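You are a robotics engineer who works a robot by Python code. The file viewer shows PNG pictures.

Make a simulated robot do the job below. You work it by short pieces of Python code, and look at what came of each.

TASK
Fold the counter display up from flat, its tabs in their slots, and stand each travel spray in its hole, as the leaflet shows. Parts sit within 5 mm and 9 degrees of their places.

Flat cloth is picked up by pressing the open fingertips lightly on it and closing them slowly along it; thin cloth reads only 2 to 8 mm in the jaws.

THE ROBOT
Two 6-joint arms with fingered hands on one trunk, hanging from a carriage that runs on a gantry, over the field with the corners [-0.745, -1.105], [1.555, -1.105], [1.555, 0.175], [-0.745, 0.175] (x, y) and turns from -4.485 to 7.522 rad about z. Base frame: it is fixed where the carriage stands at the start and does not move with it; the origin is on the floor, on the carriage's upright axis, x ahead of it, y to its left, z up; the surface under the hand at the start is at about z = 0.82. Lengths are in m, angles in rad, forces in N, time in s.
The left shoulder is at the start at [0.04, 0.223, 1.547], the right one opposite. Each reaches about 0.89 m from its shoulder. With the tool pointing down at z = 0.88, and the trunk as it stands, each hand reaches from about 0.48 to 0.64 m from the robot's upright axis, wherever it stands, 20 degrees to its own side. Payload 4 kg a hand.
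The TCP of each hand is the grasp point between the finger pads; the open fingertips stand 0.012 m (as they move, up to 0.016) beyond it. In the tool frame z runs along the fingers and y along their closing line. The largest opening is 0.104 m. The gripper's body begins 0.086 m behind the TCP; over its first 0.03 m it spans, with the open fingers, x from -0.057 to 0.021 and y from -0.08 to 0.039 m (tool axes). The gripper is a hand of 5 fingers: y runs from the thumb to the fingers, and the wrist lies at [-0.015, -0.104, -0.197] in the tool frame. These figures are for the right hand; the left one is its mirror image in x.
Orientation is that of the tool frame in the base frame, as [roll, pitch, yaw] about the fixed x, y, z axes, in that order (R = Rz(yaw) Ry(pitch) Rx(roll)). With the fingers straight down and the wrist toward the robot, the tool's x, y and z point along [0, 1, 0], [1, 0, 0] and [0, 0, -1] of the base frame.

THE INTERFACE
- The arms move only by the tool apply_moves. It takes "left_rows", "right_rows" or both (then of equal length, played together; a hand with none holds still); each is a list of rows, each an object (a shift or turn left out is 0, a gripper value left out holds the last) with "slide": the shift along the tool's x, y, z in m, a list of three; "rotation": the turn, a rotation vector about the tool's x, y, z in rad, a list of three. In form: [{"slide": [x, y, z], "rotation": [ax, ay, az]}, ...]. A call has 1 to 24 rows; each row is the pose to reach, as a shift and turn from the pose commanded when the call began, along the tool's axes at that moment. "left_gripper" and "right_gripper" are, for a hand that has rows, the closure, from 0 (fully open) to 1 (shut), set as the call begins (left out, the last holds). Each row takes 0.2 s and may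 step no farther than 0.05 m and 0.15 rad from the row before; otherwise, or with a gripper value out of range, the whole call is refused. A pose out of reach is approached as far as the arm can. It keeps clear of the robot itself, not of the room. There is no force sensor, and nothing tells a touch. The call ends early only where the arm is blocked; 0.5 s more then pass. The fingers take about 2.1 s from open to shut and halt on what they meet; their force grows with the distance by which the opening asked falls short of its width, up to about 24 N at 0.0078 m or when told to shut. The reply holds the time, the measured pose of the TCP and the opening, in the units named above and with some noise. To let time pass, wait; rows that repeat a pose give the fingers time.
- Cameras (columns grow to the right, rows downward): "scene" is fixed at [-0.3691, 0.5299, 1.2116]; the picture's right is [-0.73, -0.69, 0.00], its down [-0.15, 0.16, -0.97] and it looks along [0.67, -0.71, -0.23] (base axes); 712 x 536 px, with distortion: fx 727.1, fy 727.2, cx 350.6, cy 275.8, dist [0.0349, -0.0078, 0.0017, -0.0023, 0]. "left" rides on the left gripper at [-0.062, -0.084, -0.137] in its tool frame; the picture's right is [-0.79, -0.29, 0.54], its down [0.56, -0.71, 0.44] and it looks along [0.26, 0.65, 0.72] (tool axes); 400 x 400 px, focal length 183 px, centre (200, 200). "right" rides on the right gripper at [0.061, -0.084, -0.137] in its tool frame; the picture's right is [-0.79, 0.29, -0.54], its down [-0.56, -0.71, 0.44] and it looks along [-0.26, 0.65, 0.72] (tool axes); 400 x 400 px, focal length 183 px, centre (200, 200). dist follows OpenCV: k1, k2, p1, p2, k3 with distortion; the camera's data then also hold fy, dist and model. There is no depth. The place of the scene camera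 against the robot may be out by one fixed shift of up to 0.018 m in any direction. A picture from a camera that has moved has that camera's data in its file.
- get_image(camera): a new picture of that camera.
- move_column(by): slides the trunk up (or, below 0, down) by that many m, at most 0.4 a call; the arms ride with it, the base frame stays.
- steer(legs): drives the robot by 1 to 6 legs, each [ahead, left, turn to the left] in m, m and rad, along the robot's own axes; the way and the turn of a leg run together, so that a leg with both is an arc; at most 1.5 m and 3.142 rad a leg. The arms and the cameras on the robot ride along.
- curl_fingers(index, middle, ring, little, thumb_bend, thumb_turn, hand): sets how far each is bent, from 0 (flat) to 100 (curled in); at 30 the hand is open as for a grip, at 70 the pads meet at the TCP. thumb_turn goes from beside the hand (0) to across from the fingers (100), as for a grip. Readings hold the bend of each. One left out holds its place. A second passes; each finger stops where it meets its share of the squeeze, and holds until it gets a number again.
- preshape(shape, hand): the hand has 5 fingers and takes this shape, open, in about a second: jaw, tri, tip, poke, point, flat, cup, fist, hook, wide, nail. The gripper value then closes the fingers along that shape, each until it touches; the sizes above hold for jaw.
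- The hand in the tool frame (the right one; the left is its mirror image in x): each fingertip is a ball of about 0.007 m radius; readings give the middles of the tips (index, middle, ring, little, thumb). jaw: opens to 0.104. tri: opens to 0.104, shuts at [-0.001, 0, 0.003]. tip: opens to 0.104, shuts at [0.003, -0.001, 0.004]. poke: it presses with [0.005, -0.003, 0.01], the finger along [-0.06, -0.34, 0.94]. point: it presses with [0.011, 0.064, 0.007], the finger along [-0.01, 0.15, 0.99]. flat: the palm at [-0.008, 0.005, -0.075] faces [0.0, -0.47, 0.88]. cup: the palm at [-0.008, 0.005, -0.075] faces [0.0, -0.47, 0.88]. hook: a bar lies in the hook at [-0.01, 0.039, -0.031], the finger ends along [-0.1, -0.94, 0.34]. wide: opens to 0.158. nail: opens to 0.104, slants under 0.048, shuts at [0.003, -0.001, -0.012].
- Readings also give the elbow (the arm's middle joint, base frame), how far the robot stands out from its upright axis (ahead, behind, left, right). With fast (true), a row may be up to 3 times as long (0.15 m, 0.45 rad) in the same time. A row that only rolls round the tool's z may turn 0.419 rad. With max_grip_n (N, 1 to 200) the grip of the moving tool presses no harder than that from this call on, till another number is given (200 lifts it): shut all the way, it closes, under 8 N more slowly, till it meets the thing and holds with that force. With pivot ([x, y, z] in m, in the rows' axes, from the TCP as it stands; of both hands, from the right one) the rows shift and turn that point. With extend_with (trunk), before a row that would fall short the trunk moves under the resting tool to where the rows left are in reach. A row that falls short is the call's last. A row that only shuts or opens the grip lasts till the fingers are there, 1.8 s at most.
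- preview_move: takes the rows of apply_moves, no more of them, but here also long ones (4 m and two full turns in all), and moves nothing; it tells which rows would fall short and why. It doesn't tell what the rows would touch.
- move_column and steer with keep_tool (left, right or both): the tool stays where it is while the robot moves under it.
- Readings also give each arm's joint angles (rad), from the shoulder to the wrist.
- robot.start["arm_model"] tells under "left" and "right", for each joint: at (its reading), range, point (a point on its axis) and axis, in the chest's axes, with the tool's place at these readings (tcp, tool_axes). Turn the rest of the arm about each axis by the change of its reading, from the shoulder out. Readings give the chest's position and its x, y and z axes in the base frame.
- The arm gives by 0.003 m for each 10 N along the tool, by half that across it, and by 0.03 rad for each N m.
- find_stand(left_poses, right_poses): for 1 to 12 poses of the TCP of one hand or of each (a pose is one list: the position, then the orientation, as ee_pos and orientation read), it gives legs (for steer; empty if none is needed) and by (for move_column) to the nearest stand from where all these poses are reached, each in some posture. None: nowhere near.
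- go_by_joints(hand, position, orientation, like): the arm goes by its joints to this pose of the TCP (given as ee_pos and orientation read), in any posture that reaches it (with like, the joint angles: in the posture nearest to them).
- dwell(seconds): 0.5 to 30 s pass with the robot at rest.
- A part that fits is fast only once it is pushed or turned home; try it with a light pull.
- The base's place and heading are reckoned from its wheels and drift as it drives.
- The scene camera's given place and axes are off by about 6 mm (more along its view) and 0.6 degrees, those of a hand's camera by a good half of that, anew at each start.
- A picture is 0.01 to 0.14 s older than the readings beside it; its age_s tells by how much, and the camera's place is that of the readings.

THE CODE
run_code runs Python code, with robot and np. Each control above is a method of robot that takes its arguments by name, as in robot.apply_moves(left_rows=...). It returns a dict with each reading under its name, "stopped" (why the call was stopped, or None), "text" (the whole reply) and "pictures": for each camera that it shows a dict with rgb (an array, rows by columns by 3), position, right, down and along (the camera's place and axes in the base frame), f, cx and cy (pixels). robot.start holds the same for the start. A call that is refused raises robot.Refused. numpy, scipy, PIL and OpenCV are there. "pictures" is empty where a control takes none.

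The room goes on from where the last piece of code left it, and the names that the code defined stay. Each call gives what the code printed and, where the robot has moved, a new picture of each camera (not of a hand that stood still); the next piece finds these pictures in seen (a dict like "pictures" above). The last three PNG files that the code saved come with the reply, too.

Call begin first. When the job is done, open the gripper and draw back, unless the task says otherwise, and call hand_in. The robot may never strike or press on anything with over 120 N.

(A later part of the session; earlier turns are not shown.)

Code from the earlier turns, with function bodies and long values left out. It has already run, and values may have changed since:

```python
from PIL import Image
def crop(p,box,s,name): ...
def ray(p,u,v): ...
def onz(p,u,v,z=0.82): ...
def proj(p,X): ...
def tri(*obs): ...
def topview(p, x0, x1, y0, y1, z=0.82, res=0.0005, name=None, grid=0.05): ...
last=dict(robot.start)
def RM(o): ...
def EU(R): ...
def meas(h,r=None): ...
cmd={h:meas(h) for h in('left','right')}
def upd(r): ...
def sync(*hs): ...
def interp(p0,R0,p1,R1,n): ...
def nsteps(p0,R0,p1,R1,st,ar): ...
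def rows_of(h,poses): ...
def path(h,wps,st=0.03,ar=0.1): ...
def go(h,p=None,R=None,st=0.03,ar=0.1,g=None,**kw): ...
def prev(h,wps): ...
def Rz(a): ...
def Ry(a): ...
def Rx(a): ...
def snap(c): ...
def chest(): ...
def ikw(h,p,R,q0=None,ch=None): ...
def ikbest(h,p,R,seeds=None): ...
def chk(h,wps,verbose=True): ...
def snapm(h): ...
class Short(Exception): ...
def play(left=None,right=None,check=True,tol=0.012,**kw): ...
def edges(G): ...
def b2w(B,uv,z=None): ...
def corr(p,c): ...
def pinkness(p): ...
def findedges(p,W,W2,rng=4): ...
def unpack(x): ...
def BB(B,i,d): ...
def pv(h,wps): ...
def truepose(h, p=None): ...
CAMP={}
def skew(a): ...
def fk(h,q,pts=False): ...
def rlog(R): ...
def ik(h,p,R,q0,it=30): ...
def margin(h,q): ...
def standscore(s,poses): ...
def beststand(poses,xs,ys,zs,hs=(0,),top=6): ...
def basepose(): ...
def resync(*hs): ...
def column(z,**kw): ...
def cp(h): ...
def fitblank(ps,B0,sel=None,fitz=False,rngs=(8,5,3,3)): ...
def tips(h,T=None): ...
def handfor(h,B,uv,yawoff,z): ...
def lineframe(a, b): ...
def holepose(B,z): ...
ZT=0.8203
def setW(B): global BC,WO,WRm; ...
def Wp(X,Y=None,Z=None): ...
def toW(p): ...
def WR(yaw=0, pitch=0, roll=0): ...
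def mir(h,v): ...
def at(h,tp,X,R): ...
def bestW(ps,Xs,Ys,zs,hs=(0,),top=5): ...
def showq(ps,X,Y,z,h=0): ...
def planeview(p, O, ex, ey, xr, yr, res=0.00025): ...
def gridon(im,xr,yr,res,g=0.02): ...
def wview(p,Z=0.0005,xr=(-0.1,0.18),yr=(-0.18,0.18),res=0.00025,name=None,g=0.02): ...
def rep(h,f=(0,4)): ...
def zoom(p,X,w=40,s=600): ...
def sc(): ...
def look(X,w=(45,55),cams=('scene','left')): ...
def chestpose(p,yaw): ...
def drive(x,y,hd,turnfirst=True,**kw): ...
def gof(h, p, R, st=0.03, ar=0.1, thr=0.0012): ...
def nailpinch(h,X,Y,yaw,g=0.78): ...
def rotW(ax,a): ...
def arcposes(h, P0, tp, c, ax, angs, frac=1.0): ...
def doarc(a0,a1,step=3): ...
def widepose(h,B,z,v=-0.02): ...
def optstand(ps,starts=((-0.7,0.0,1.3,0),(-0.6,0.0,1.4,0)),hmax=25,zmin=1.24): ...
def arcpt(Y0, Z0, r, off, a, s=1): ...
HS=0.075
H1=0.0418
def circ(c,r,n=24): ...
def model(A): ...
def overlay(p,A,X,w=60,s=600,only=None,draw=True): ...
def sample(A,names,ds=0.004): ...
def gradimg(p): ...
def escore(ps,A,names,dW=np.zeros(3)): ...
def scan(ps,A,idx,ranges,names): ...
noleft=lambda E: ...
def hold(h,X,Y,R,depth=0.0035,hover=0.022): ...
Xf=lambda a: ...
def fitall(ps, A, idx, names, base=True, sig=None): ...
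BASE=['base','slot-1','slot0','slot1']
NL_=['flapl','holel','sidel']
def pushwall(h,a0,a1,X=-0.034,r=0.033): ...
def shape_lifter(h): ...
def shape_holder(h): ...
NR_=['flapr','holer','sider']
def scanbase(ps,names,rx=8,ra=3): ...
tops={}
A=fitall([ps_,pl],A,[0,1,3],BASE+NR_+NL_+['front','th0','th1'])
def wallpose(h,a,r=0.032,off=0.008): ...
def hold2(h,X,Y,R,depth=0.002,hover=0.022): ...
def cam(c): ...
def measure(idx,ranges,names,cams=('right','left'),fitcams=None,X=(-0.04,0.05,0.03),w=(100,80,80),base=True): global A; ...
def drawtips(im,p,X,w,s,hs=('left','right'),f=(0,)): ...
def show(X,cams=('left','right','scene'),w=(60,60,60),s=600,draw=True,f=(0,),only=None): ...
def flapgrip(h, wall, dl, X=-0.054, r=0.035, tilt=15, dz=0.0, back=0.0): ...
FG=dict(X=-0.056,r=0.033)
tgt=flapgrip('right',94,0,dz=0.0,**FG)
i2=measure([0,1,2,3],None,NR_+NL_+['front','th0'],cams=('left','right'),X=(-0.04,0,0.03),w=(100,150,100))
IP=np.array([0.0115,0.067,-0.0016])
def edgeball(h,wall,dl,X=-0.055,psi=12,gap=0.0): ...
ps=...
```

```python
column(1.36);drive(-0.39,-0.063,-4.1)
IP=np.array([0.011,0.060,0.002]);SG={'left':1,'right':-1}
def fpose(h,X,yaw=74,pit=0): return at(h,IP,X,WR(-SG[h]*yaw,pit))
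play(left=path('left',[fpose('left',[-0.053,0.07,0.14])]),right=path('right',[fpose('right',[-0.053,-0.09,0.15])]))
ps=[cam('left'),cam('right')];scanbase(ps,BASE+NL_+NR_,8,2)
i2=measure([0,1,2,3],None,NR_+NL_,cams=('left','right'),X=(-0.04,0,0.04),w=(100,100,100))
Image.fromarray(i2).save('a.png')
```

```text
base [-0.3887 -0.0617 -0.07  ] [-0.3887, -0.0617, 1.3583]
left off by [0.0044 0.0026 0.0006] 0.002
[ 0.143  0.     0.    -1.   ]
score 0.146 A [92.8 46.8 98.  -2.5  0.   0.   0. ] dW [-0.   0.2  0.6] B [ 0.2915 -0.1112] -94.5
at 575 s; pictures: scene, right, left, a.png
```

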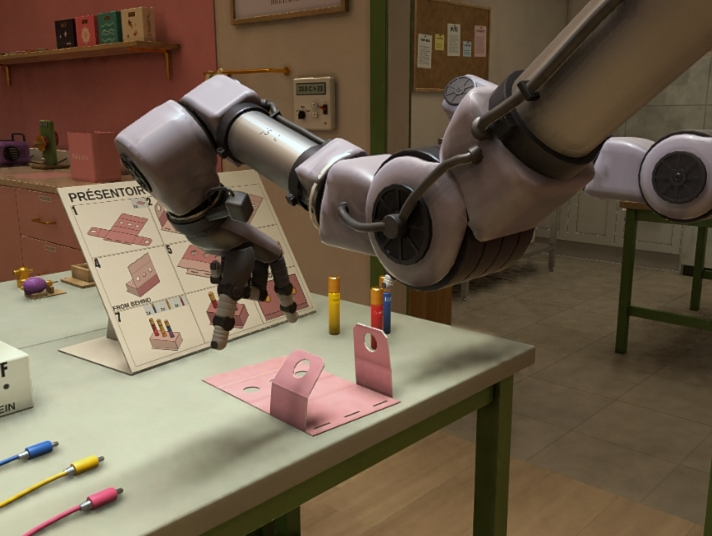

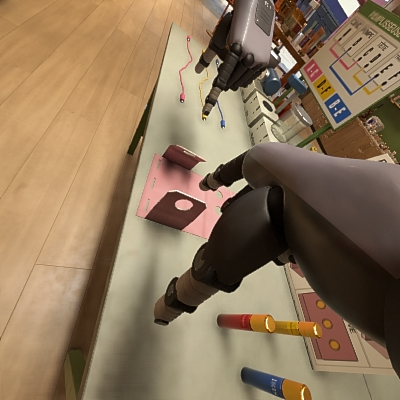

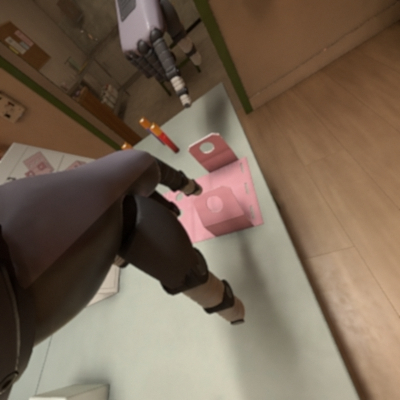

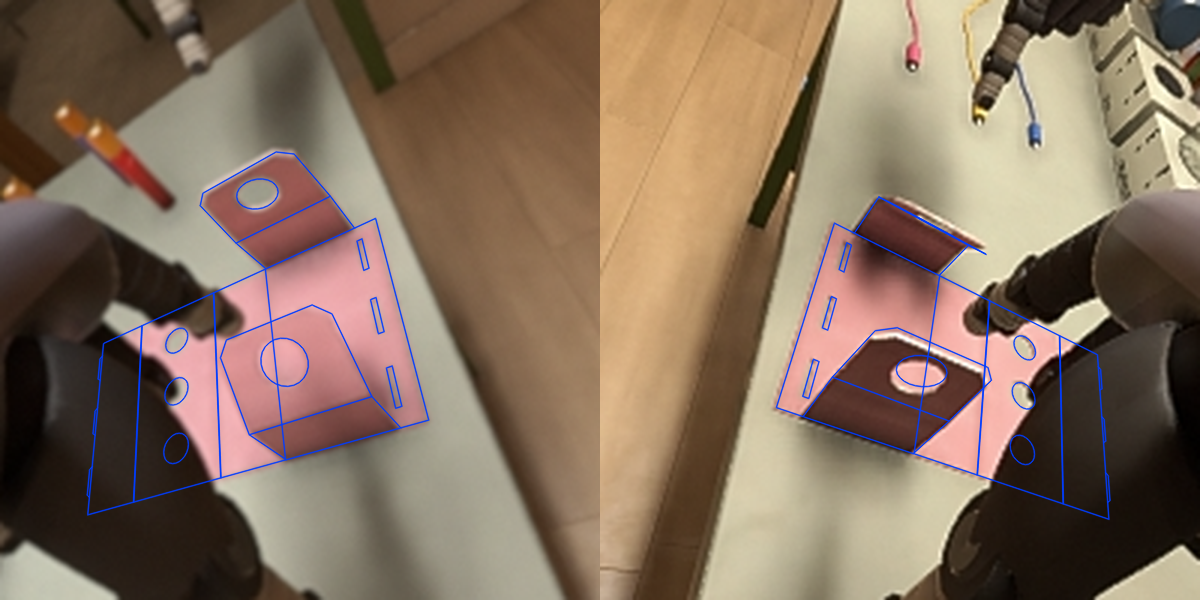

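```python
XE=-0.052
gof('left',*fpose('left',edgeball('left',A[0],A[1],XE,gap=0.02)))
gof('right',*fpose('right',edgeball('right',A[2],A[3],XE,psi=5,gap=0.02)))
gof('left',*fpose('left',edgeball('left',A[0],A[1],XE,gap=0.006)))
gof('right',*fpose('right',edgeball('right',A[2],A[3],XE,psi=5,gap=0.006)))
i2=measure([0,1,2,3],None,NR_+NL_,cams=('left','right'),X=(-0.04,0,0.04),w=(100,100,100));rep('left',(0,));rep('right',(0,))
Image.fromarray(np.vstack([show((-0.05,0.035,0.075),w=(35,35,35)),show((-0.05,-0.065,0.09),w=(35,35,35))])).save('a.png')
```

```text
right off by [0.0022 0.0022 0.0033] 0.002
left off by [ 0.0001 -0.0014 -0.0038] 0.002
score 0.153 A [95.1 38.2 95.6  0.5  0.   0.   0. ] dW [-0.9  0.7 -0.5] B [ 0.2907 -0.1104] -95.1
left err [-0.1 -0.2 -1.4] rot [ 1. -0. -1.] tipsW [[-50.6, 26.1, 88.9]] [27.0, 100.0, 100.0, 100.0, 29.0, 95.0] 0.1097
right err [ 0.2 -1.6 -0.8] rot [ 1. -2.  1.] tipsW [[-49.8, -64.8, 106.9]] [28.0, 100.0, 100.0, 100.0, 28.0, 96.0] 0.1083
at 581 s; pictures: scene, right, left, a.png
```

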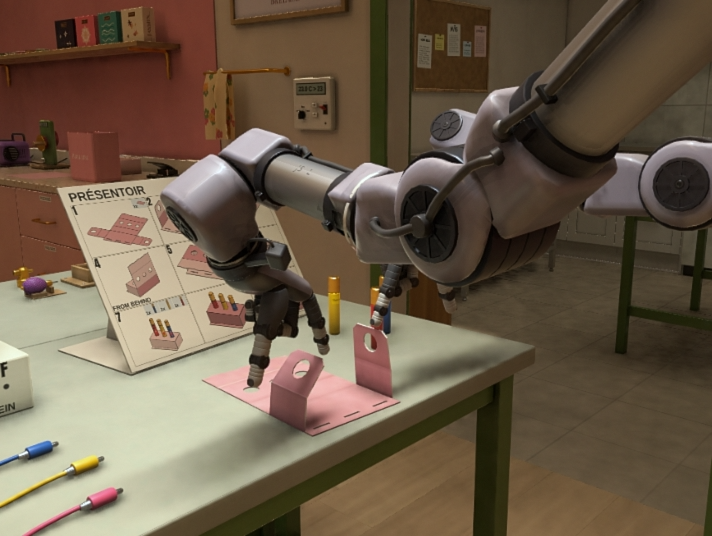

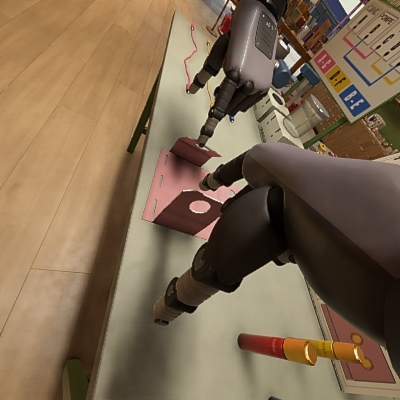

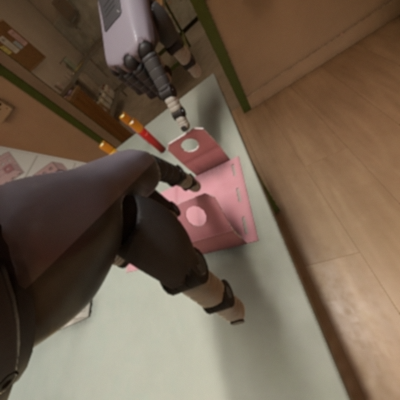

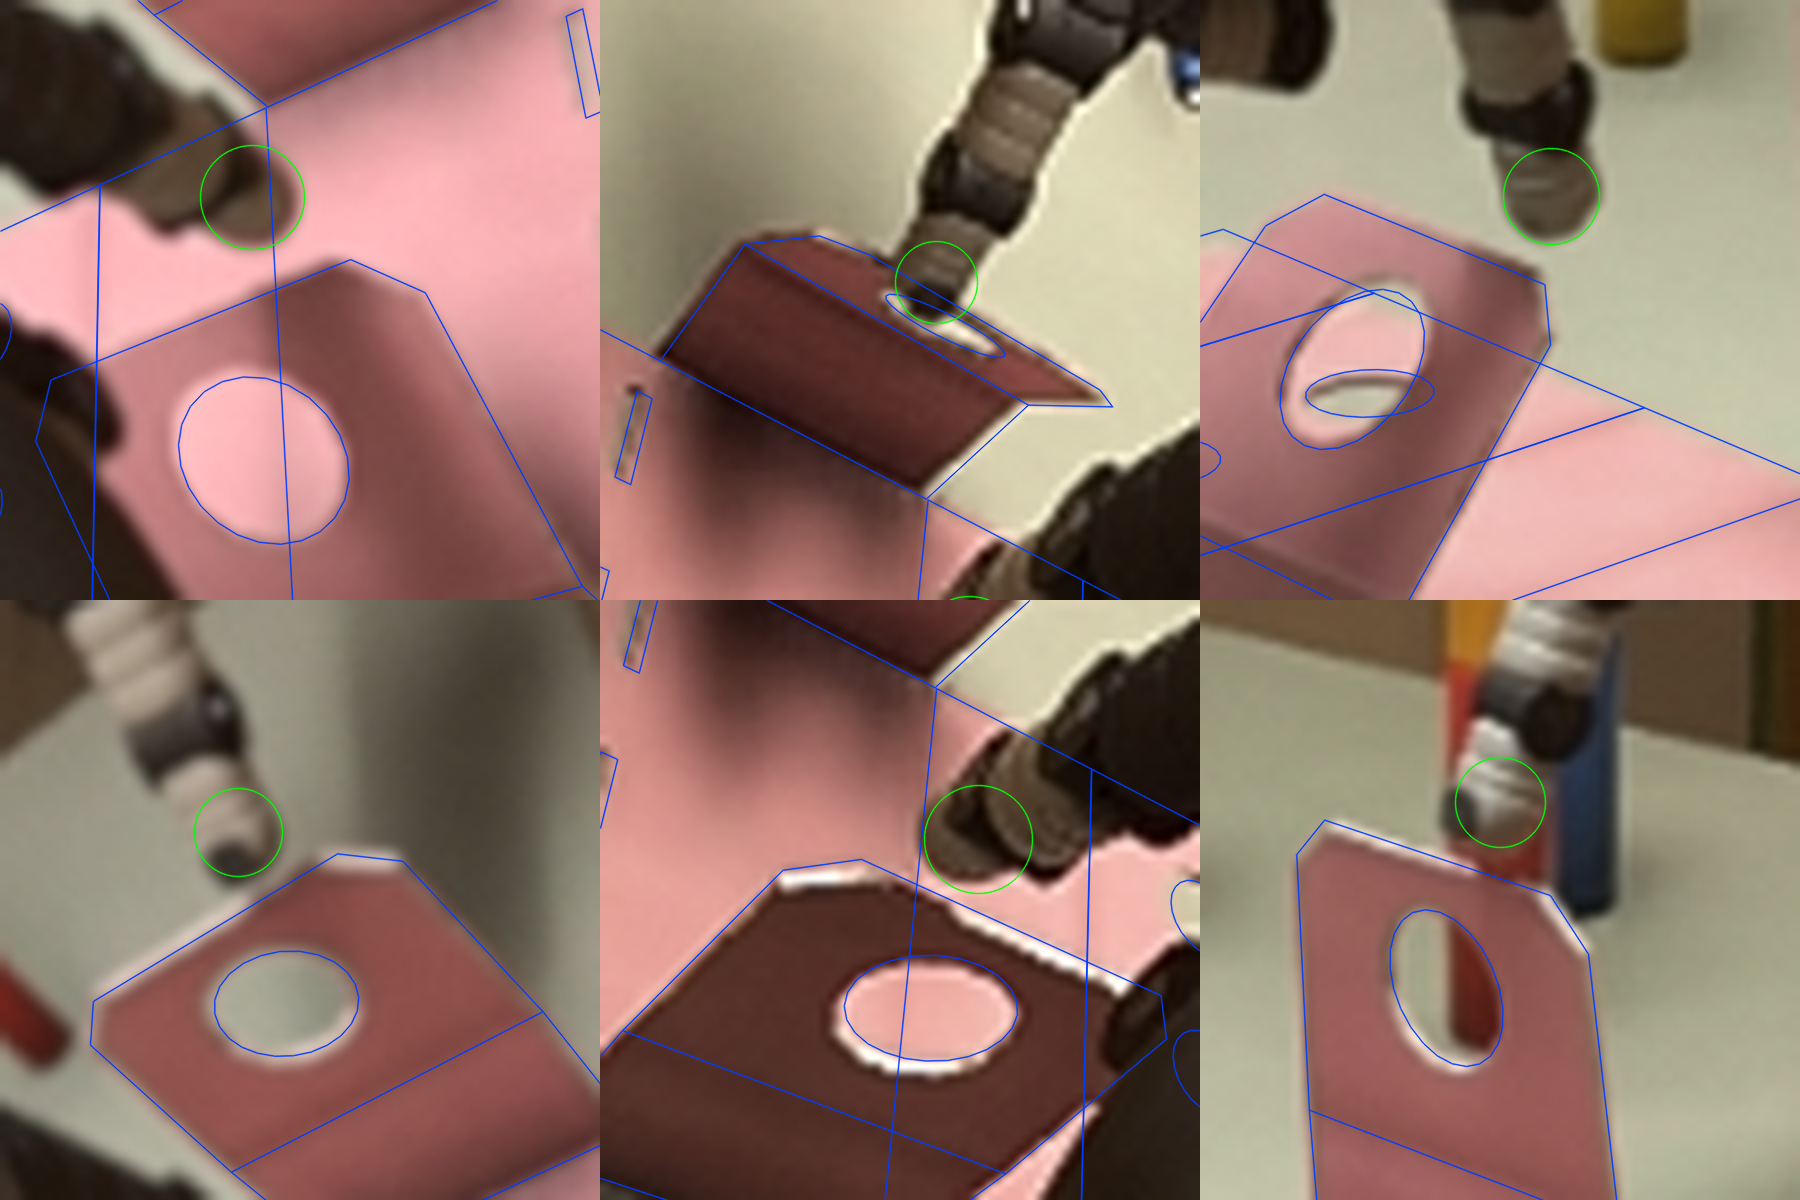

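```python
def track(h,keys,n,psi,yaw=74,X=None):
    # keys: rows of (wall, flap, gap, pitch)
    K=np.array(keys,float);t=np.linspace(0,len(K)-1,n+1)[1:];out=[]
    for ti in t:
        w,d,g,pt=[np.interp(ti,np.arange(len(K)),K[:,j]) for j in range(4)]
        out.append(fpose(h,edgeball(h,w,d,X or XE,psi,g),yaw,pt))
    return out
play(left=track('left',[(95,38,0.006,0),(95,38,0.0,0)],4,12),right=track('right',[(95.6,0.5,0.006,0),(95.6,0.5,-0.002,0)],4,2));rep('left',(0,));rep('right',(0,))
play(left=track('left',[(95,38,0,0),(97,48,-0.001,0),(97,58,-0.001,0)],18,12),right=track('right',[(95.6,0.5,-0.002,0),(104,7,-0.0025,0),(112,14,-0.0035,0),(112,25,-0.004,0),(109,35,-0.003,0)],18,2));rep('left',(0,));rep('right',(0,))
ps=[cam('left'),cam('right')];scanbase(ps,BASE+['th0','th1','th-1'],8,2)
A=scan(ps,A,[0,1],[np.arange(84,124,2.),np.arange(30,76,2.)],NL_);A=scan(ps,A,[2,3],[np.arange(84,130,2.),np.arange(-10,50,2.)],NR_)
A=fitall(ps,A,[0,1,2,3],BASE+NL_+NR_)
Image.fromarray(show((-0.05,0,0.05),w=(70,70,75))).save('a.png')
```

```text
left err [ 0.7 -0.3  0.5] rot [ 2. -1. -1.] tipsW [[-50.6, 31.0, 89.1]] [27.0, 100.0, 100.0, 100.0, 29.0, 95.0] 0.1097
right err [-0.1 -2.2 -1.4] rot [-4.  4. -4.] tipsW [[-51.8, -65.6, 100.5]] [27.0, 100.0, 100.0, 100.0, 28.0, 96.0] 0.1097
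right off by [-0.0024 -0.0032 -0.0009] 0.005
left err [ 0.  -1.6 -0.1] rot [ 1.  0. -2.] tipsW [[-51.1, 16.7, 71.3]] [27.0, 100.0, 100.0, 100.0, 29.0, 95.0] 0.1097
right err [-1.2 -2.  -0.9] rot [-2.  4. -3.] tipsW [[-53.6, -21.6, 73.1]] [29.0, 100.0, 100.0, 100.0, 28.0, 96.0] 0.1068
[0.07 0.   0.   0.  ]
[[0.109, 96.0, 36.0], [0.107, 94.0, 40.0], [0.107, 96.0, 34.0]] median 0.064
[[0.107, 92.0, 6.0], [0.105, 94.0, 2.0], [0.105, 90.0, 10.0]] median 0.072
score 0.117 A [96.1 35.4 96.1 -1.3  0.   0.   0. ] dW [1.5 0.  0.4] B [ 0.2922 -0.1106] -94.7
at 586 s; pictures: scene, right, left, a.png
```

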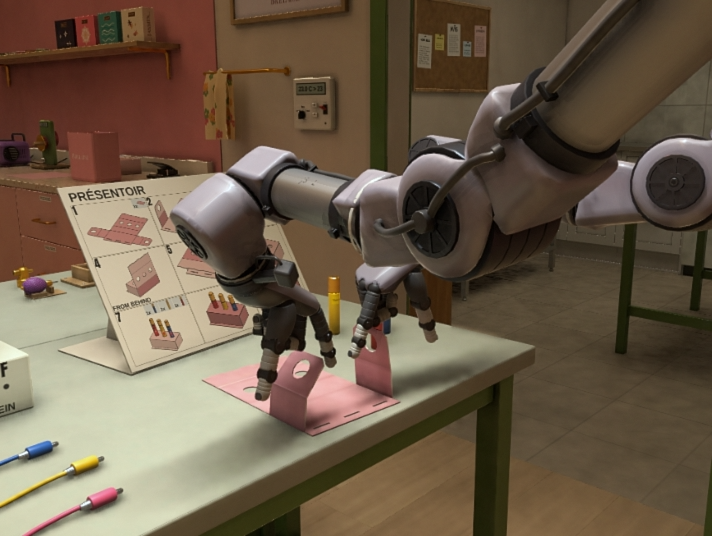

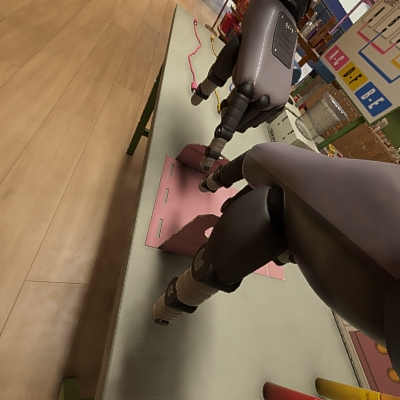

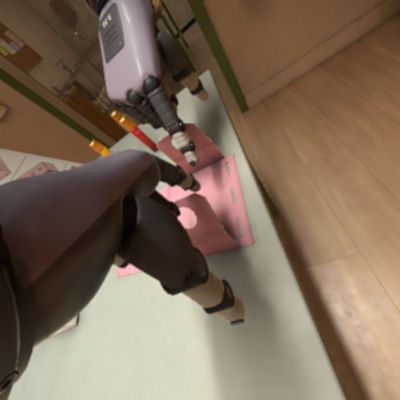

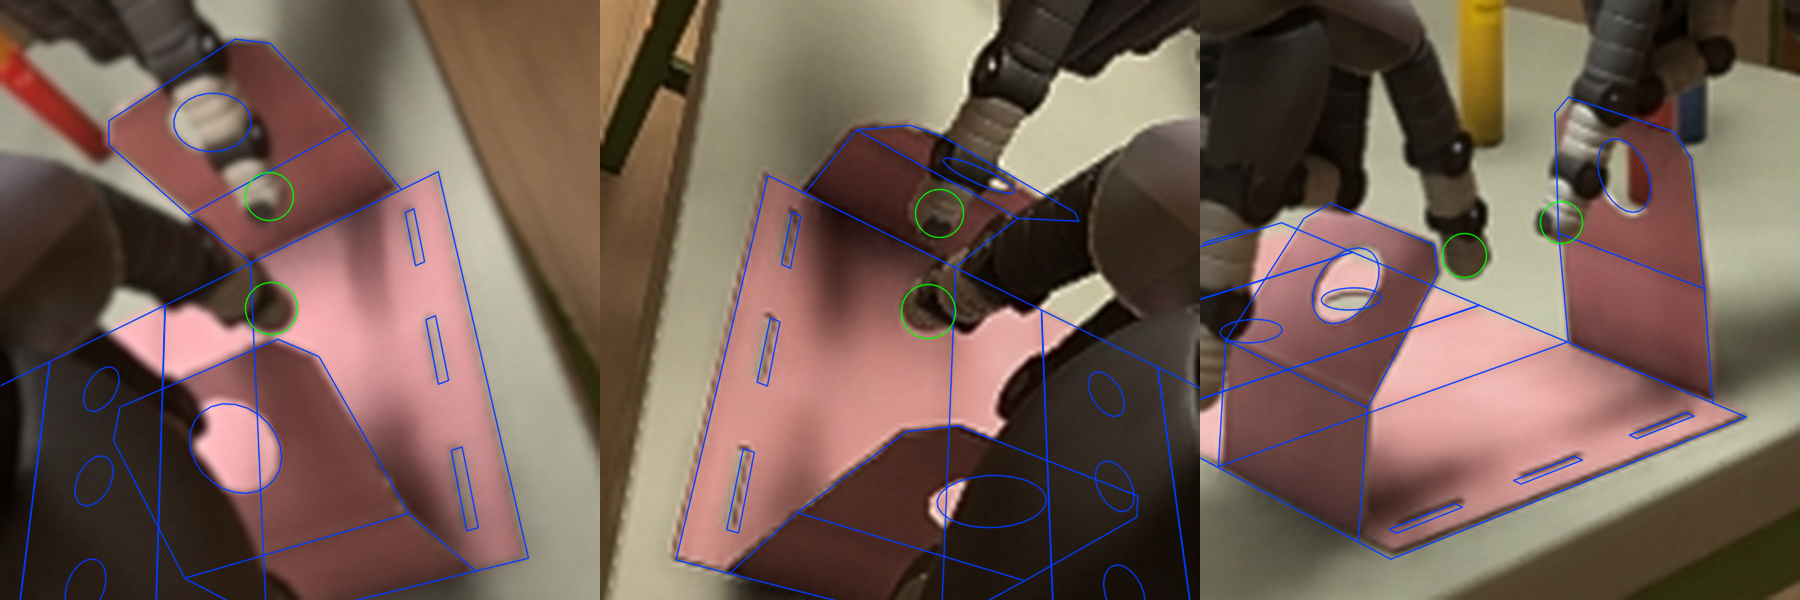

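```python
play(left=path('left',[fpose('left',[XE,0.02,0.105])]),right=path('right',[fpose('right',[XE,-0.025,0.125])]))
A[:4]=[95.5,36.5,96,-0.5]
gof('left',*fpose('left',edgeball('left',A[0],A[1],XE,psi=-10,gap=0.008)))
gof('right',*fpose('right',edgeball('right',A[2],A[3],XE,psi=-12,gap=0.012)))
gof('right',*fpose('right',edgeball('right',A[2],A[3],XE,psi=-12,gap=0.005)))
def down(h,d): return (cmd[h][0]+[0,0,-d],cmd[h][1])
play(left=path('left',[down('left',0.012)],0.003),right=path('right',[down('right',0.010)],0.0025));rep('left',(0,));rep('right',(0,))
ps=[cam('left'),cam('right')];A=fitall(ps,A,[0,1,2,3],BASE+NL_+NR_)
Image.fromarray(np.vstack([show((-0.05,0.035,0.075),w=(30,30,30),draw=False),show((-0.05,-0.065,0.09),w=(30,30,30),draw=False)])).save('a.png')
```

```text
right off by [-0.0037  0.0006 -0.0018] 0.006
left err [ 0.2 -0.3 -0.6] rot [ 1.  0. -1.] tipsW [[-51.1, 35.6, 84.7]] [27.0, 100.0, 100.0, 100.0, 29.0, 95.0] 0.1098
right err [ 0.3 -0.1  0.5] rot [-2.  1.  3.] tipsW [[-50.5, -65.1, 98.8]] [27.0, 100.0, 100.0, 100.0, 28.0, 96.0] 0.1107
score 0.155 A [98.2 37.2 97.9  6.4  0.   0.   0. ] dW [-1.6 -0.5 -0.2] B [ 0.2905 -0.111 ] -94.9
at 592 s; pictures: scene, right, left, a.png
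```

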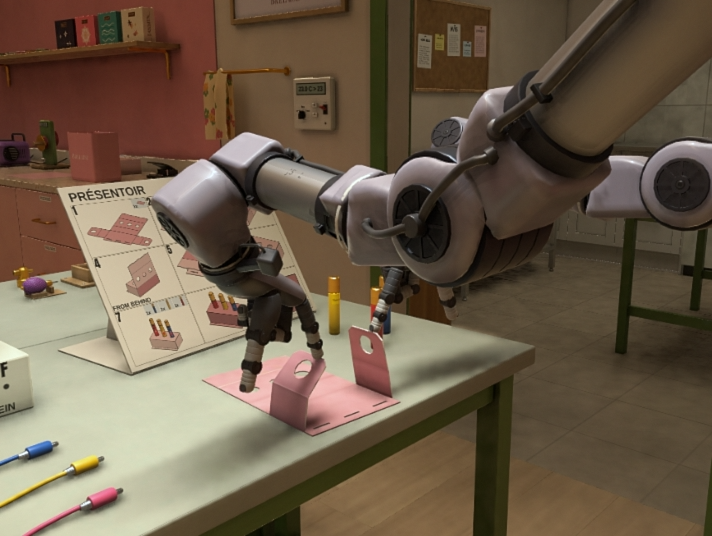

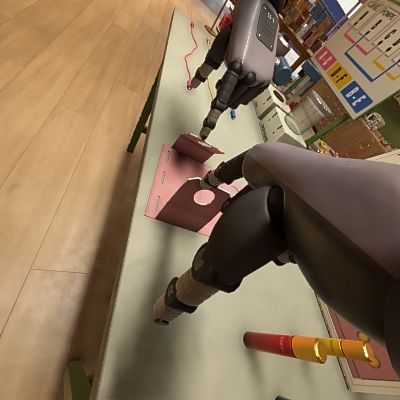

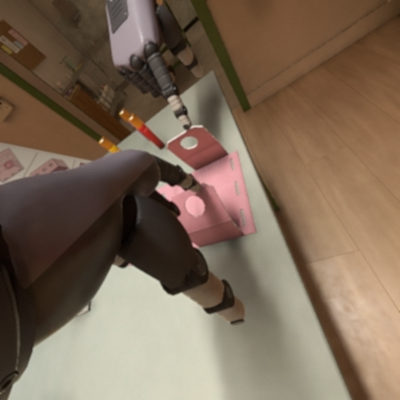

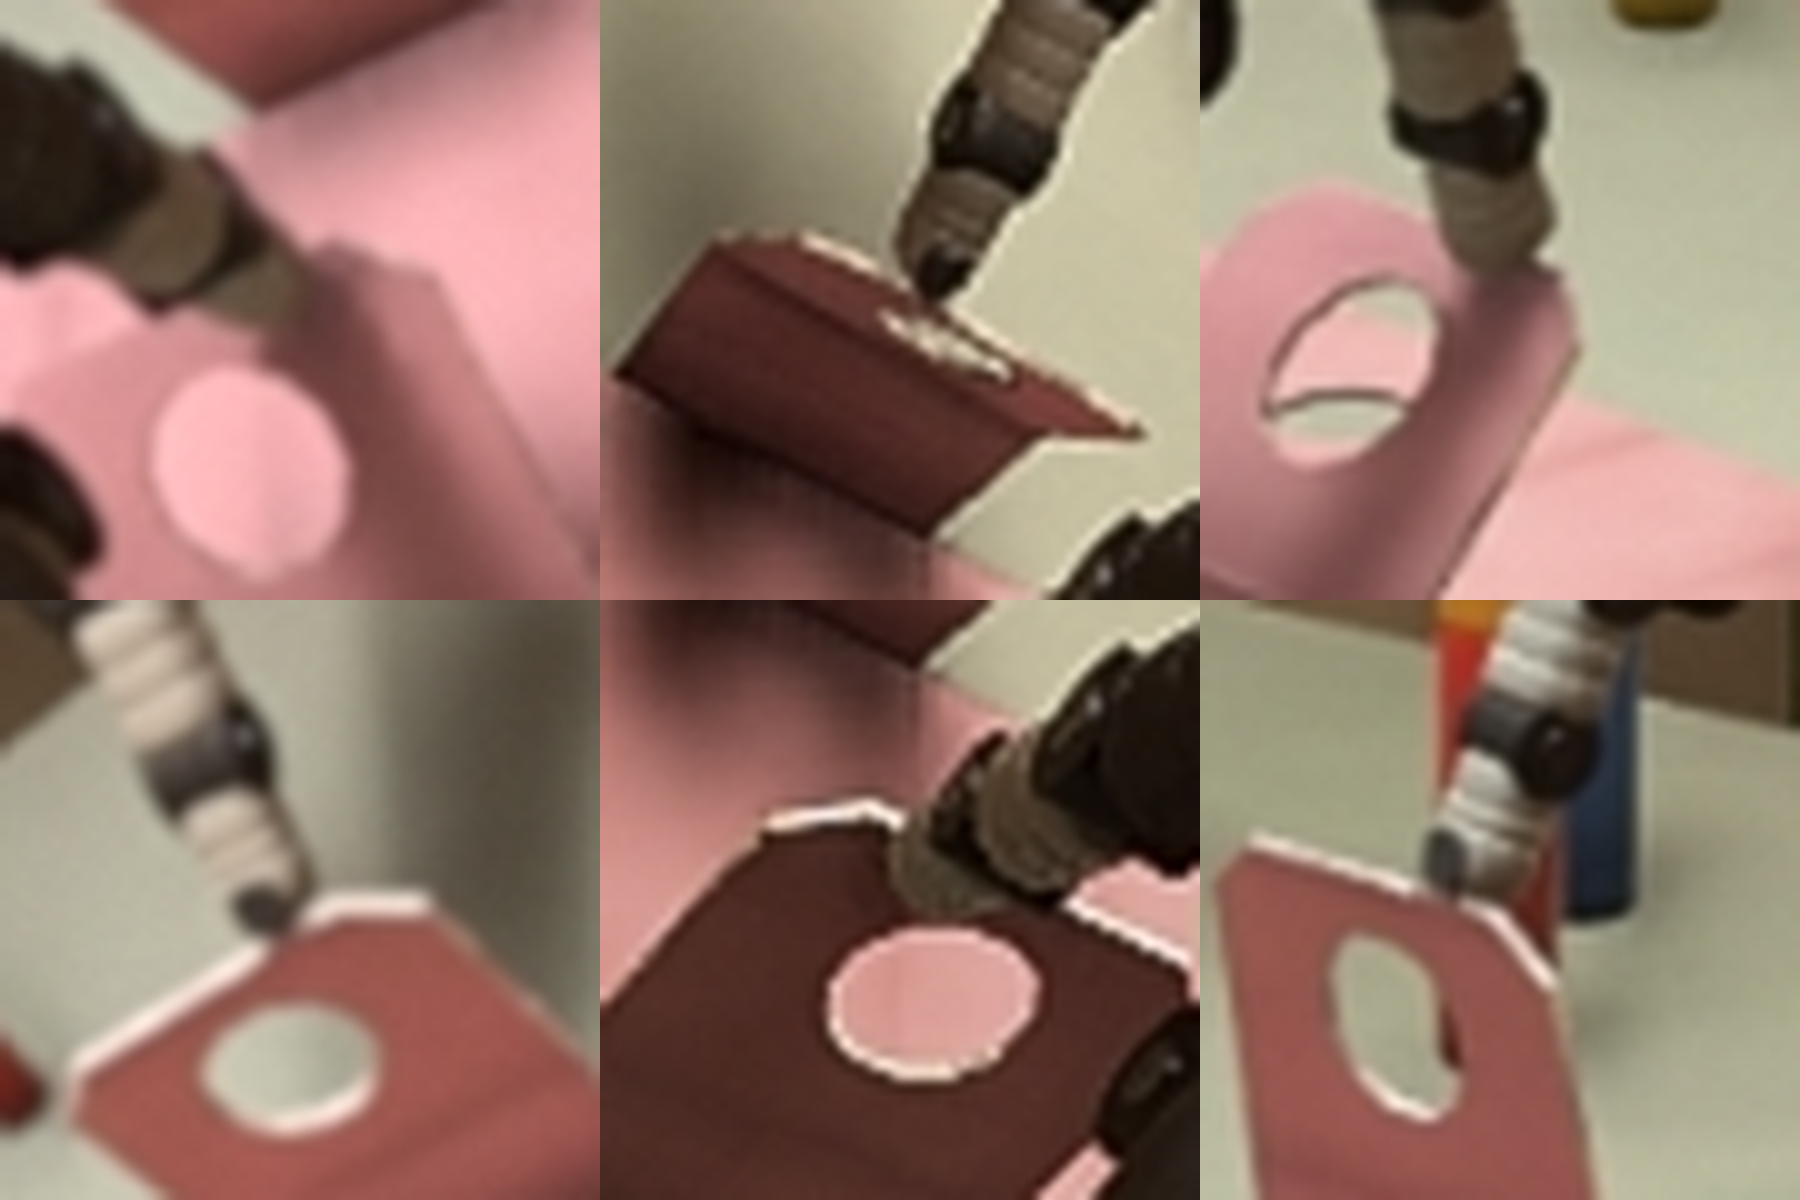

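```python
play(left=path('left',[fpose('left',[XE,0.05,0.125])]),right=path('right',[fpose('right',[XE,-0.075,0.125])]))
upd(robot.curl_fingers(hand='left',index=13));print(last['left_bend'],last['left_fingertips'][0])
LIP=lambda h,z,Y=0.052,yaw=66: fpose(h,[-0.078,SG[h]*Y,z],yaw,0)
play(right=path('right',[fpose('right',[-0.11,-0.075,0.12],66),fpose('right',[-0.10,-0.06,0.04],66)]))
IC=np.array([0.0135,0.069,-0.0145])
def campose(h,wall,dl,pit,gap=0.0,X=-0.051,yaw=55):
    s=SG[h];a=np.radians(wall);b=np.radians(wall+dl)
    return at(h,IC,[X,s*(HS+H1*np.cos(a)+0.0527*np.cos(b)),0.001+H1*np.sin(a)+0.0527*np.sin(b)+gap],WR(-s*yaw,pit))
keysL=[(95.5,37,26),(97,60,22),(99,85,14),(101,100,8),(102,114,3)]
print(chk('left',[campose('left',95.5,37,26,0.03)]+[campose('left',*k) for k in keysL]),chk('right',[LIP('right',0.02),LIP('right',0.004)]))
gof('left',*campose('left',95.5,37,26,0.03))
ps=[cam('left'),cam('right')];A[:4]=[95.5,36.5,96,0];A=fitall(ps,A,[0,1,2,3],BASE+NL_+NR_)
gof('right',*LIP('right',0.02));go('right',*LIP('right',0.0095),st=0.006);go('right',*LIP('right',0.004),st=0.003);rep('right',(0,))
gof('left',*campose('left',A[0],A[1],26,0.006));rep('left',(0,))
Image.fromarray(show((-0.05,0.035,0.07),w=(50,50,50))).save('a.png')
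```

```text
[14.0, 100.0, 100.0, 100.0, 29.0, 95.0] [-0.0131, 0.0791, -0.0087]
left ok min margin 0.11 [ 0.55 -0.16  0.    0.97  0.45 -1.11 -1.04]
right ok min margin 0.12 [ 0.55 -0.12  0.    1.04  0.48 -1.3  -1.15]
True True
score 0.137 A [96.2 38.1 99.3 -4.3  0.   0.   0. ] dW [ 0.1 -0.  -0. ] B [ 0.2906 -0.111 ] -94.9
right err [ 0.5 -1.4  2.2] rot [-6.  3.  0.] tipsW [[-76.4, -51.8, 6.1]] [27.0, 100.0, 100.0, 100.0, 28.0, 96.0] 0.1088
left err [0.4 1.1 1. ] rot [ 2. -7. -1.] tipsW [[-42.7, 24.2, 86.1]] [13.0, 100.0, 100.0, 100.0, 29.0, 95.0] 0.1275
at 603 s; pictures: scene, right, left, a.png
```

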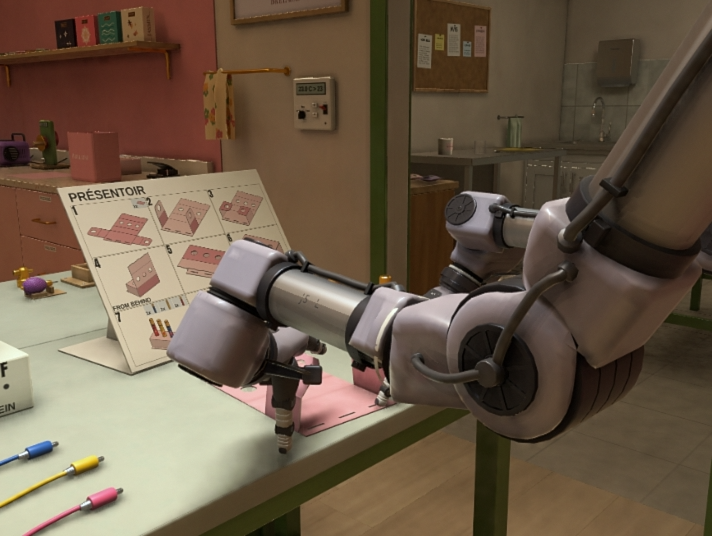

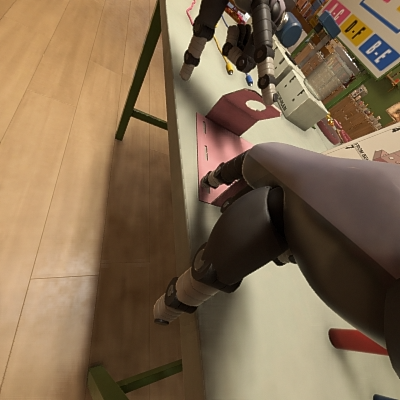

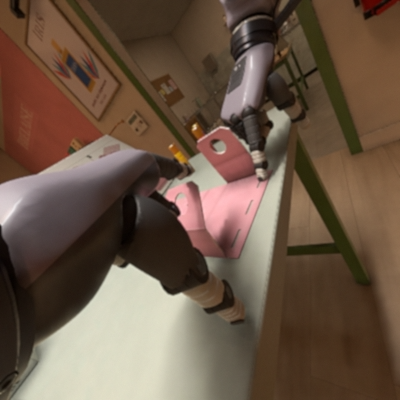

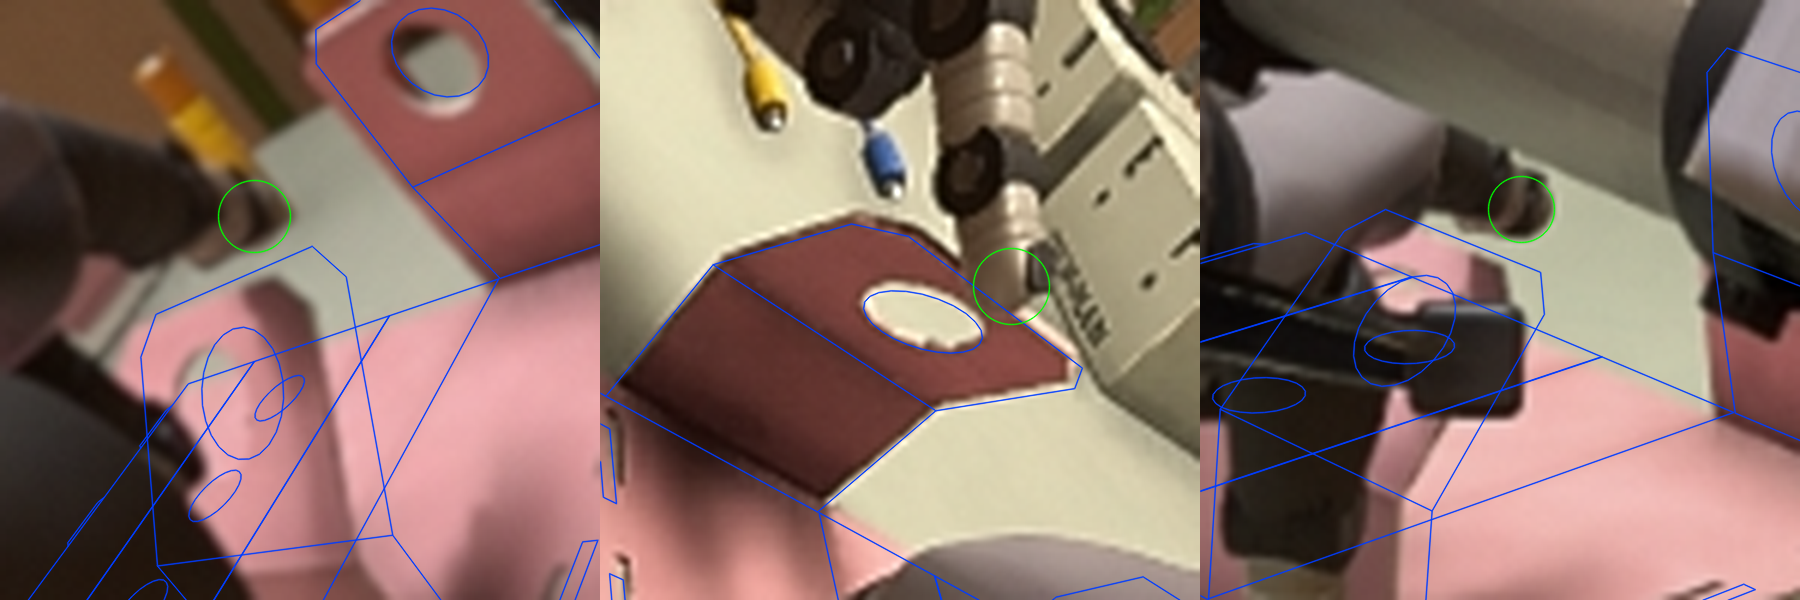

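```python
ps=[cam('left'),cam('right')];scanbase(ps,BASE+NL_,10,3);A=fitall(ps,A,[0,1,2,3],BASE+NL_+NR_);rep('right',(0,));rep('left',(0,))
i0=show((-0.05,0.0,0.05),w=(70,70,70))
gof('left',*campose('left',A[0],A[1],26,0.006))
play(left=path('left',[campose('left',A[0],A[1],26),campose('left',97,60,22),campose('left',99,85,14)],0.003,0.03));rep('left',(0,));rep('right',(0,))
ps=[cam('left'),cam('right')];A=scan(ps,A,[0,1],[np.arange(80,126,2.),np.arange(30,100,2.)],NL_);A=fitall(ps,A,[0,1],BASE+NL_)
Image.fromarray(np.vstack([i0,show((-0.05,0.035,0.04),w=(60,60,60))])).save('a.png')
```

```text
[ 0.14  2.    4.   -2.  ]
score 0.128 A [ 95.9  38.7 100.9  -7.5   0.    0.    0. ] dW [-0.3  0.7  0.5] B [ 0.2927 -0.1064] -96.4
right err [0.4 1.6 0.5] rot [-3.  0. -0.] tipsW [[-77.2, -52.3, 6.5]] [25.0, 100.0, 100.0, 100.0, 28.0, 96.0] 0.112
left err [0.4 1.1 1. ] rot [ 2. -7. -1.] tipsW [[-44.9, 18.3, 86.1]] [13.0, 100.0, 100.0, 100.0, 29.0, 95.0] 0.1275
left off by [0.0055 0.0003 0.0113] 0.03
Traceback (most recent call last):
  File "code93", line 5, in <module>
    play(left=path('left',[campose('left',A[0],A[1],26),campose('left',97,60,22),campose('left',99,85,14)],0.003,0.03));rep('left',(0,));rep('right',(0,))
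    ~~~~^^^^^^^^^^^^^^^^^^^^^^^^^^^^^^^^^^^^^^^^^^^^^^^^^^^^^^^^^^^^^^^^^^^^^^^^^^^^^^^^^^^^^^^^^^^^^^^^^^^^^^^^^^^^^^^
  File "code9", line 23, in play
    sync(*d.keys());raise Short(r['text'])
                    ^^^^^^^^^^^^^^^^^^^^^^
Short: clock: 607.9
left_ee_pos: [0.2308, -0.0224, 0.8394]
left_orientation: [2.927, -0.002, 0.494]
left_grip_width: 0.1304
left_shape: fingers
left_bend: [10.0, 100.0, 100.0, 100.0, 18.0, 96.0]
left_fingertips: [[-0.0137, 0.0851, -0.0117], [0.0099, -0.0072, -0.0571], [0.0266, -0.0095, -0.063], [0.0425, -0.0114, -0.0667], [-0.0019, -0.0605, 0.0011]]
left_joint angles: [0.527, -0.108, 0.0, 1.054, 0.661, -1.126, -1.129]
left_elbow: [-0.1382, 0.1058, 1.0771]
right_ee_pos: [0.1915, -0.2135, 0.829]
right_orientation: [3.136, 0.0, 2.639]
right_grip_width: 0.1094
right_shape: fingers
right_bend: [27.0, 100.0, 100.0, 100.0, 28.0, 96.0]
right_fingertips: [[0.0111, 0.0613, 0.0011], [-0.0095, -0.0067, -0.0571], [-0.0255, -0.0093, -0.0629], [-0.041, -0.0104, -0.0674], [0.0029, -0.0625, 0.0012]]
right_joint angles: [0.552, -0.117, 0.0, 1.035, 0.487, -1.297, -1.155]
right_elbow: [-0.1554, -0.2587, 1.0808]
left joints allow a turn about the tool's z of: [0.524, -0.524]
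trunk travel left (down, up): [-0.531, 0.269]
robot x, y, heading: [-0.3917, -0.0634, -0.069]
stands out: [0.671, 0.094, 0.285, 0.284]
chest position: [-0.387, -0.0615, 1.3581]
chest axes: [[0.9976, -0.0699, 0.0013], [0.0699, 0.9976, 0.0004], [-0.0013, -0.0003, 1.0]]
at 608 s; pictures: scene, left
```

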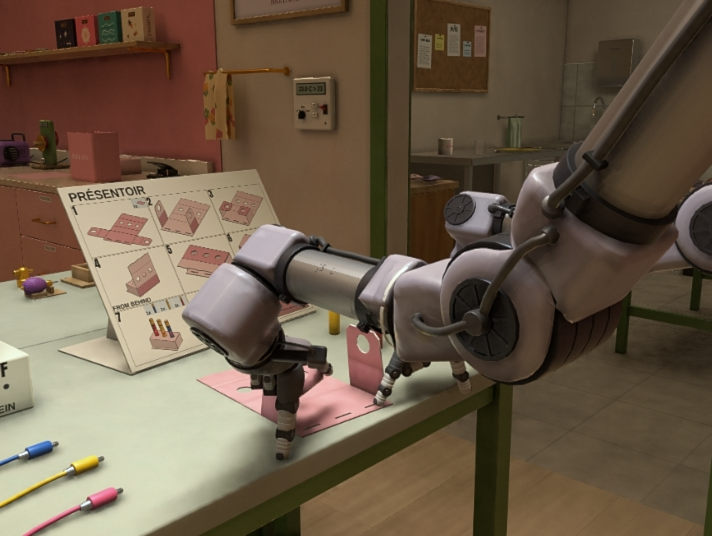

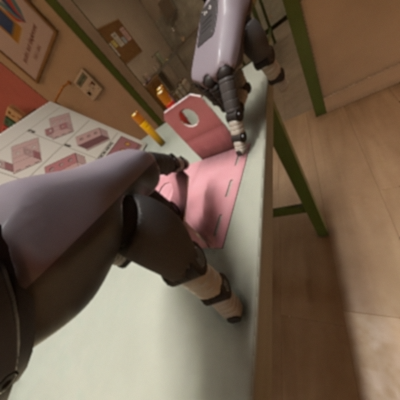

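```python
resync('left')
p,R=cmd['left'];ic=p+R@mir('left',IC);R2=R@Rx(5)
print('thumb z now/after',(p+R@np.array(last['left_fingertips'][4]))[2],(ic-R2@mir('left',IC)+R2@np.array(last['left_fingertips'][4]))[2])
def handpts(h,skip=()):
    ft=np.array(last[h+'_fingertips']);b=last[h+'_bend'];pts=[];nm=[]
    for i in range(5):
        if i not in skip: pts.append(np.r_[ft[i],0.009 if i==4 else 0.0075]);nm.append('tip%d'%i)
    for i,(x,y,z) in enumerate([(0.011,0.006,-0.025),(-0.01,0.006,-0.025),(-0.029,0.003,-0.03),(-0.047,-0.002,-0.038)]):
        if b[i]>80: pts+=[np.r_[mir(h,[x,y,z]),0.011],np.r_[mir(h,[x,y-0.022,z-0.012]),0.010]];nm+=['pip%d'%i,'dip%d'%i]
    for x in(0.011,-0.05): pts.append(np.r_[mir(h,[x,0.023,-0.062]),0.014]);nm.append('mcp')
    pts+=[np.r_[mir(h,[0.003,-0.055,-0.05]),0.017],np.r_[mir(h,[0.003,-0.06,-0.10]),0.022],np.r_[CAMP[h],0.025],np.r_[mir(h,[-0.015,-0.104,-0.197]),0.055]];nm+=['thumbmcp','thumbbase','camera','wrist']
    return np.array(pts),nm
XEDGE=0.186
def clearance(h,poses,skip=()):
    H,nm=handpts(h,skip);best=(9,None)
    for k,(p,R) in enumerate(poses):
        Pw=p+H[:,:3]@R.T
        dx=np.maximum(XEDGE-Pw[:,0],0);dz=Pw[:,2]-ZT
        d=np.where(dz>0,np.hypot(dx,dz),np.where(dx>0,dx,dz))-H[:,3]
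        for t in tops.values():
            v=Pw-t[0];d=np.minimum(d,np.hypot(np.maximum(np.hypot(v[:,0],v[:,1])-0.01,0),np.maximum(v[:,2],0))-H[:,3]) if SPR else d
        i=d.argmin()
        if d[i]<best[0]: best=(round(float(d[i]),4),nm[i],k)
    return best
SPR=True
def safe(h,poses,skip=(0,),lim=0.003):
    c=clearance(h,poses,skip)
    if c[0]<lim: raise Short('clearance %s %s'%(h,c))
    return poses
sg=1 if (R2@np.array([0,-1,0]))[2]>(R@np.array([0,-1,0]))[2] else -1
R2=R@Rx(6*sg);go('left',ic+[0,0,0.002]-R2@mir('left',IC),R2,st=0.004,ar=0.04);resync('left');rep('left',(0,4));print(clearance('left',[cmd['left']],(0,)))
ps=[cam('left'),cam('right')];scanbase(ps,BASE+['sider'],10,3);A=scan(ps,A,[0,1],[np.arange(80,126,2.),np.arange(30,100,2.)],NL_);A=fitall(ps,A,[0,1],BASE+NL_)
Image.fromarray(show((-0.05,0.035,0.04),w=(60,60,60))).save('a.png');rep('left',(0,4))
```

```text
thumb z now/after 0.8266630724083354 0.837558347974718
left off by [-0.0044 -0.0008 -0.0105] 0.035
left err [0. 0. 0.] rot [0. 0. 0.] tipsW [[-42.6, 5.8, 39.4], [-110.1, 116.7, 7.7]] [15.0, 100.0, 100.0, 100.0, 34.0, 95.0] 0.1184
(-0.0013, 'tip4', 0)
[ 0.109  0.    10.     2.   ]
[[0.084, 96.0, 72.0], [0.083, 94.0, 74.0], [0.082, 96.0, 70.0]] median 0.054
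score 0.105 A [ 99.6  67.6 100.9  -7.5   0.    0.    0. ] dW [0.1 3.  0.6] B [ 0.2942 -0.0935] -93.8
left err [0. 0. 0.] rot [0. 0. 0.] tipsW [[-42.9, -5.3, 39.4], [-105.3, 108.6, 7.7]] [15.0, 100.0, 100.0, 100.0, 34.0, 95.0] 0.1184
at 611 s; pictures: scene, right, left, a.png
```

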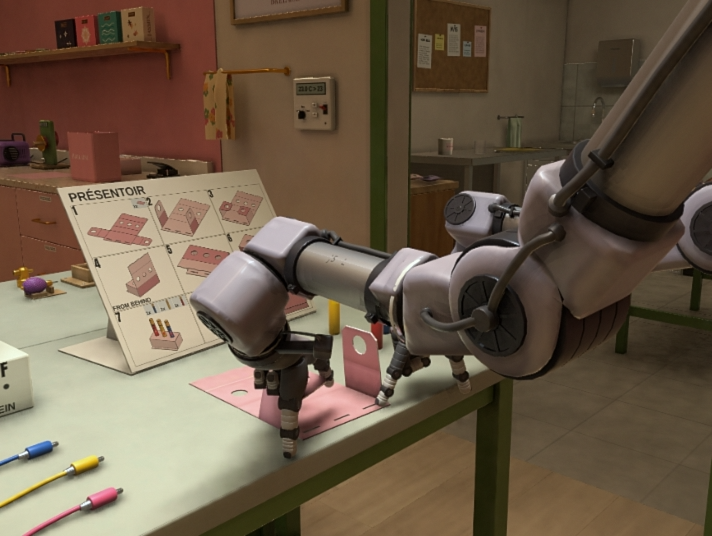

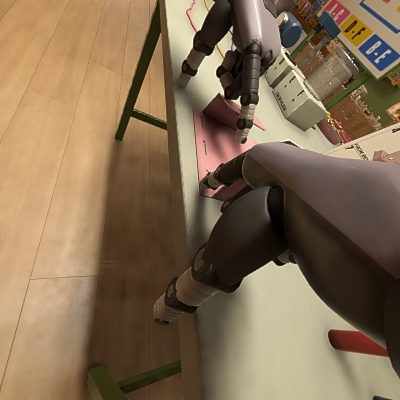

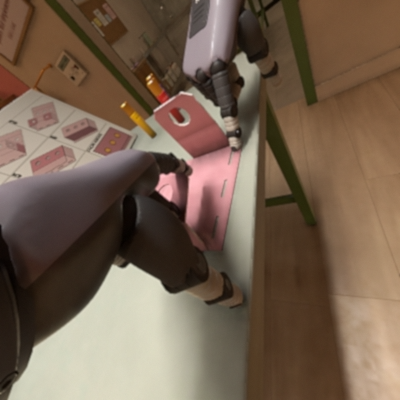

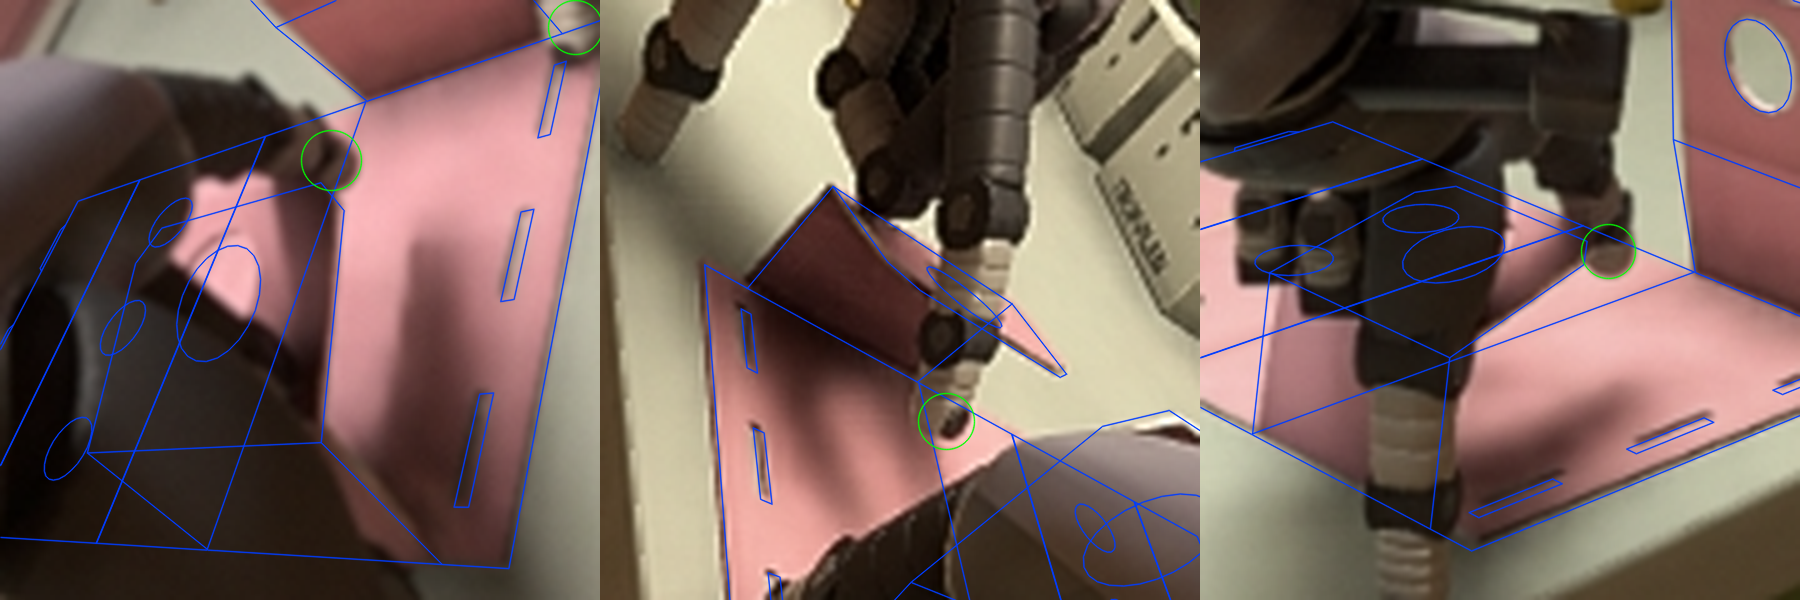

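```python
go('left',cmd['left'][0]+[0,0,0.02],st=0.005,tol=0.03)
go('left',cmd['left'][0]+Wp(0,0.02,0.045)-WO,st=0.008,tol=0.03);resync('left');rep('left',(0,4))
go('right',cmd['right'][0]+[0,0,0.012],st=0.004)
ps=[cam('left'),cam('right')];scanbase(ps,BASE+['sider'],6,2);A=scan(ps,A,[0,1],[np.arange(80,126,2.),np.arange(30,100,2.)],NL_);A=fitall(ps,A,[0,1,2,3],BASE+NL_+NR_)
Image.fromarray(show((-0.05,0.0,0.04),w=(80,80,80))).save('a.png')
```

```text
left err [0. 0. 0.] rot [0. 0. 0.] tipsW [[-43.3, 13.2, 104.9], [-105.9, 127.0, 73.1]] [15.0, 100.0, 100.0, 100.0, 34.0, 95.0] 0.1183
[ 0.104 -4.    -6.     2.   ]
[[0.137, 94.0, 50.0], [0.136, 96.0, 46.0], [0.136, 98.0, 44.0]] median 0.069
score 0.131 A [96.5 45.6 94.9  1.6  0.   0.   0. ] dW [-0.4 -0.   0.9] B [ 0.2894 -0.0992] -91.0
at 616 s; pictures: scene, right, left, a.png
```

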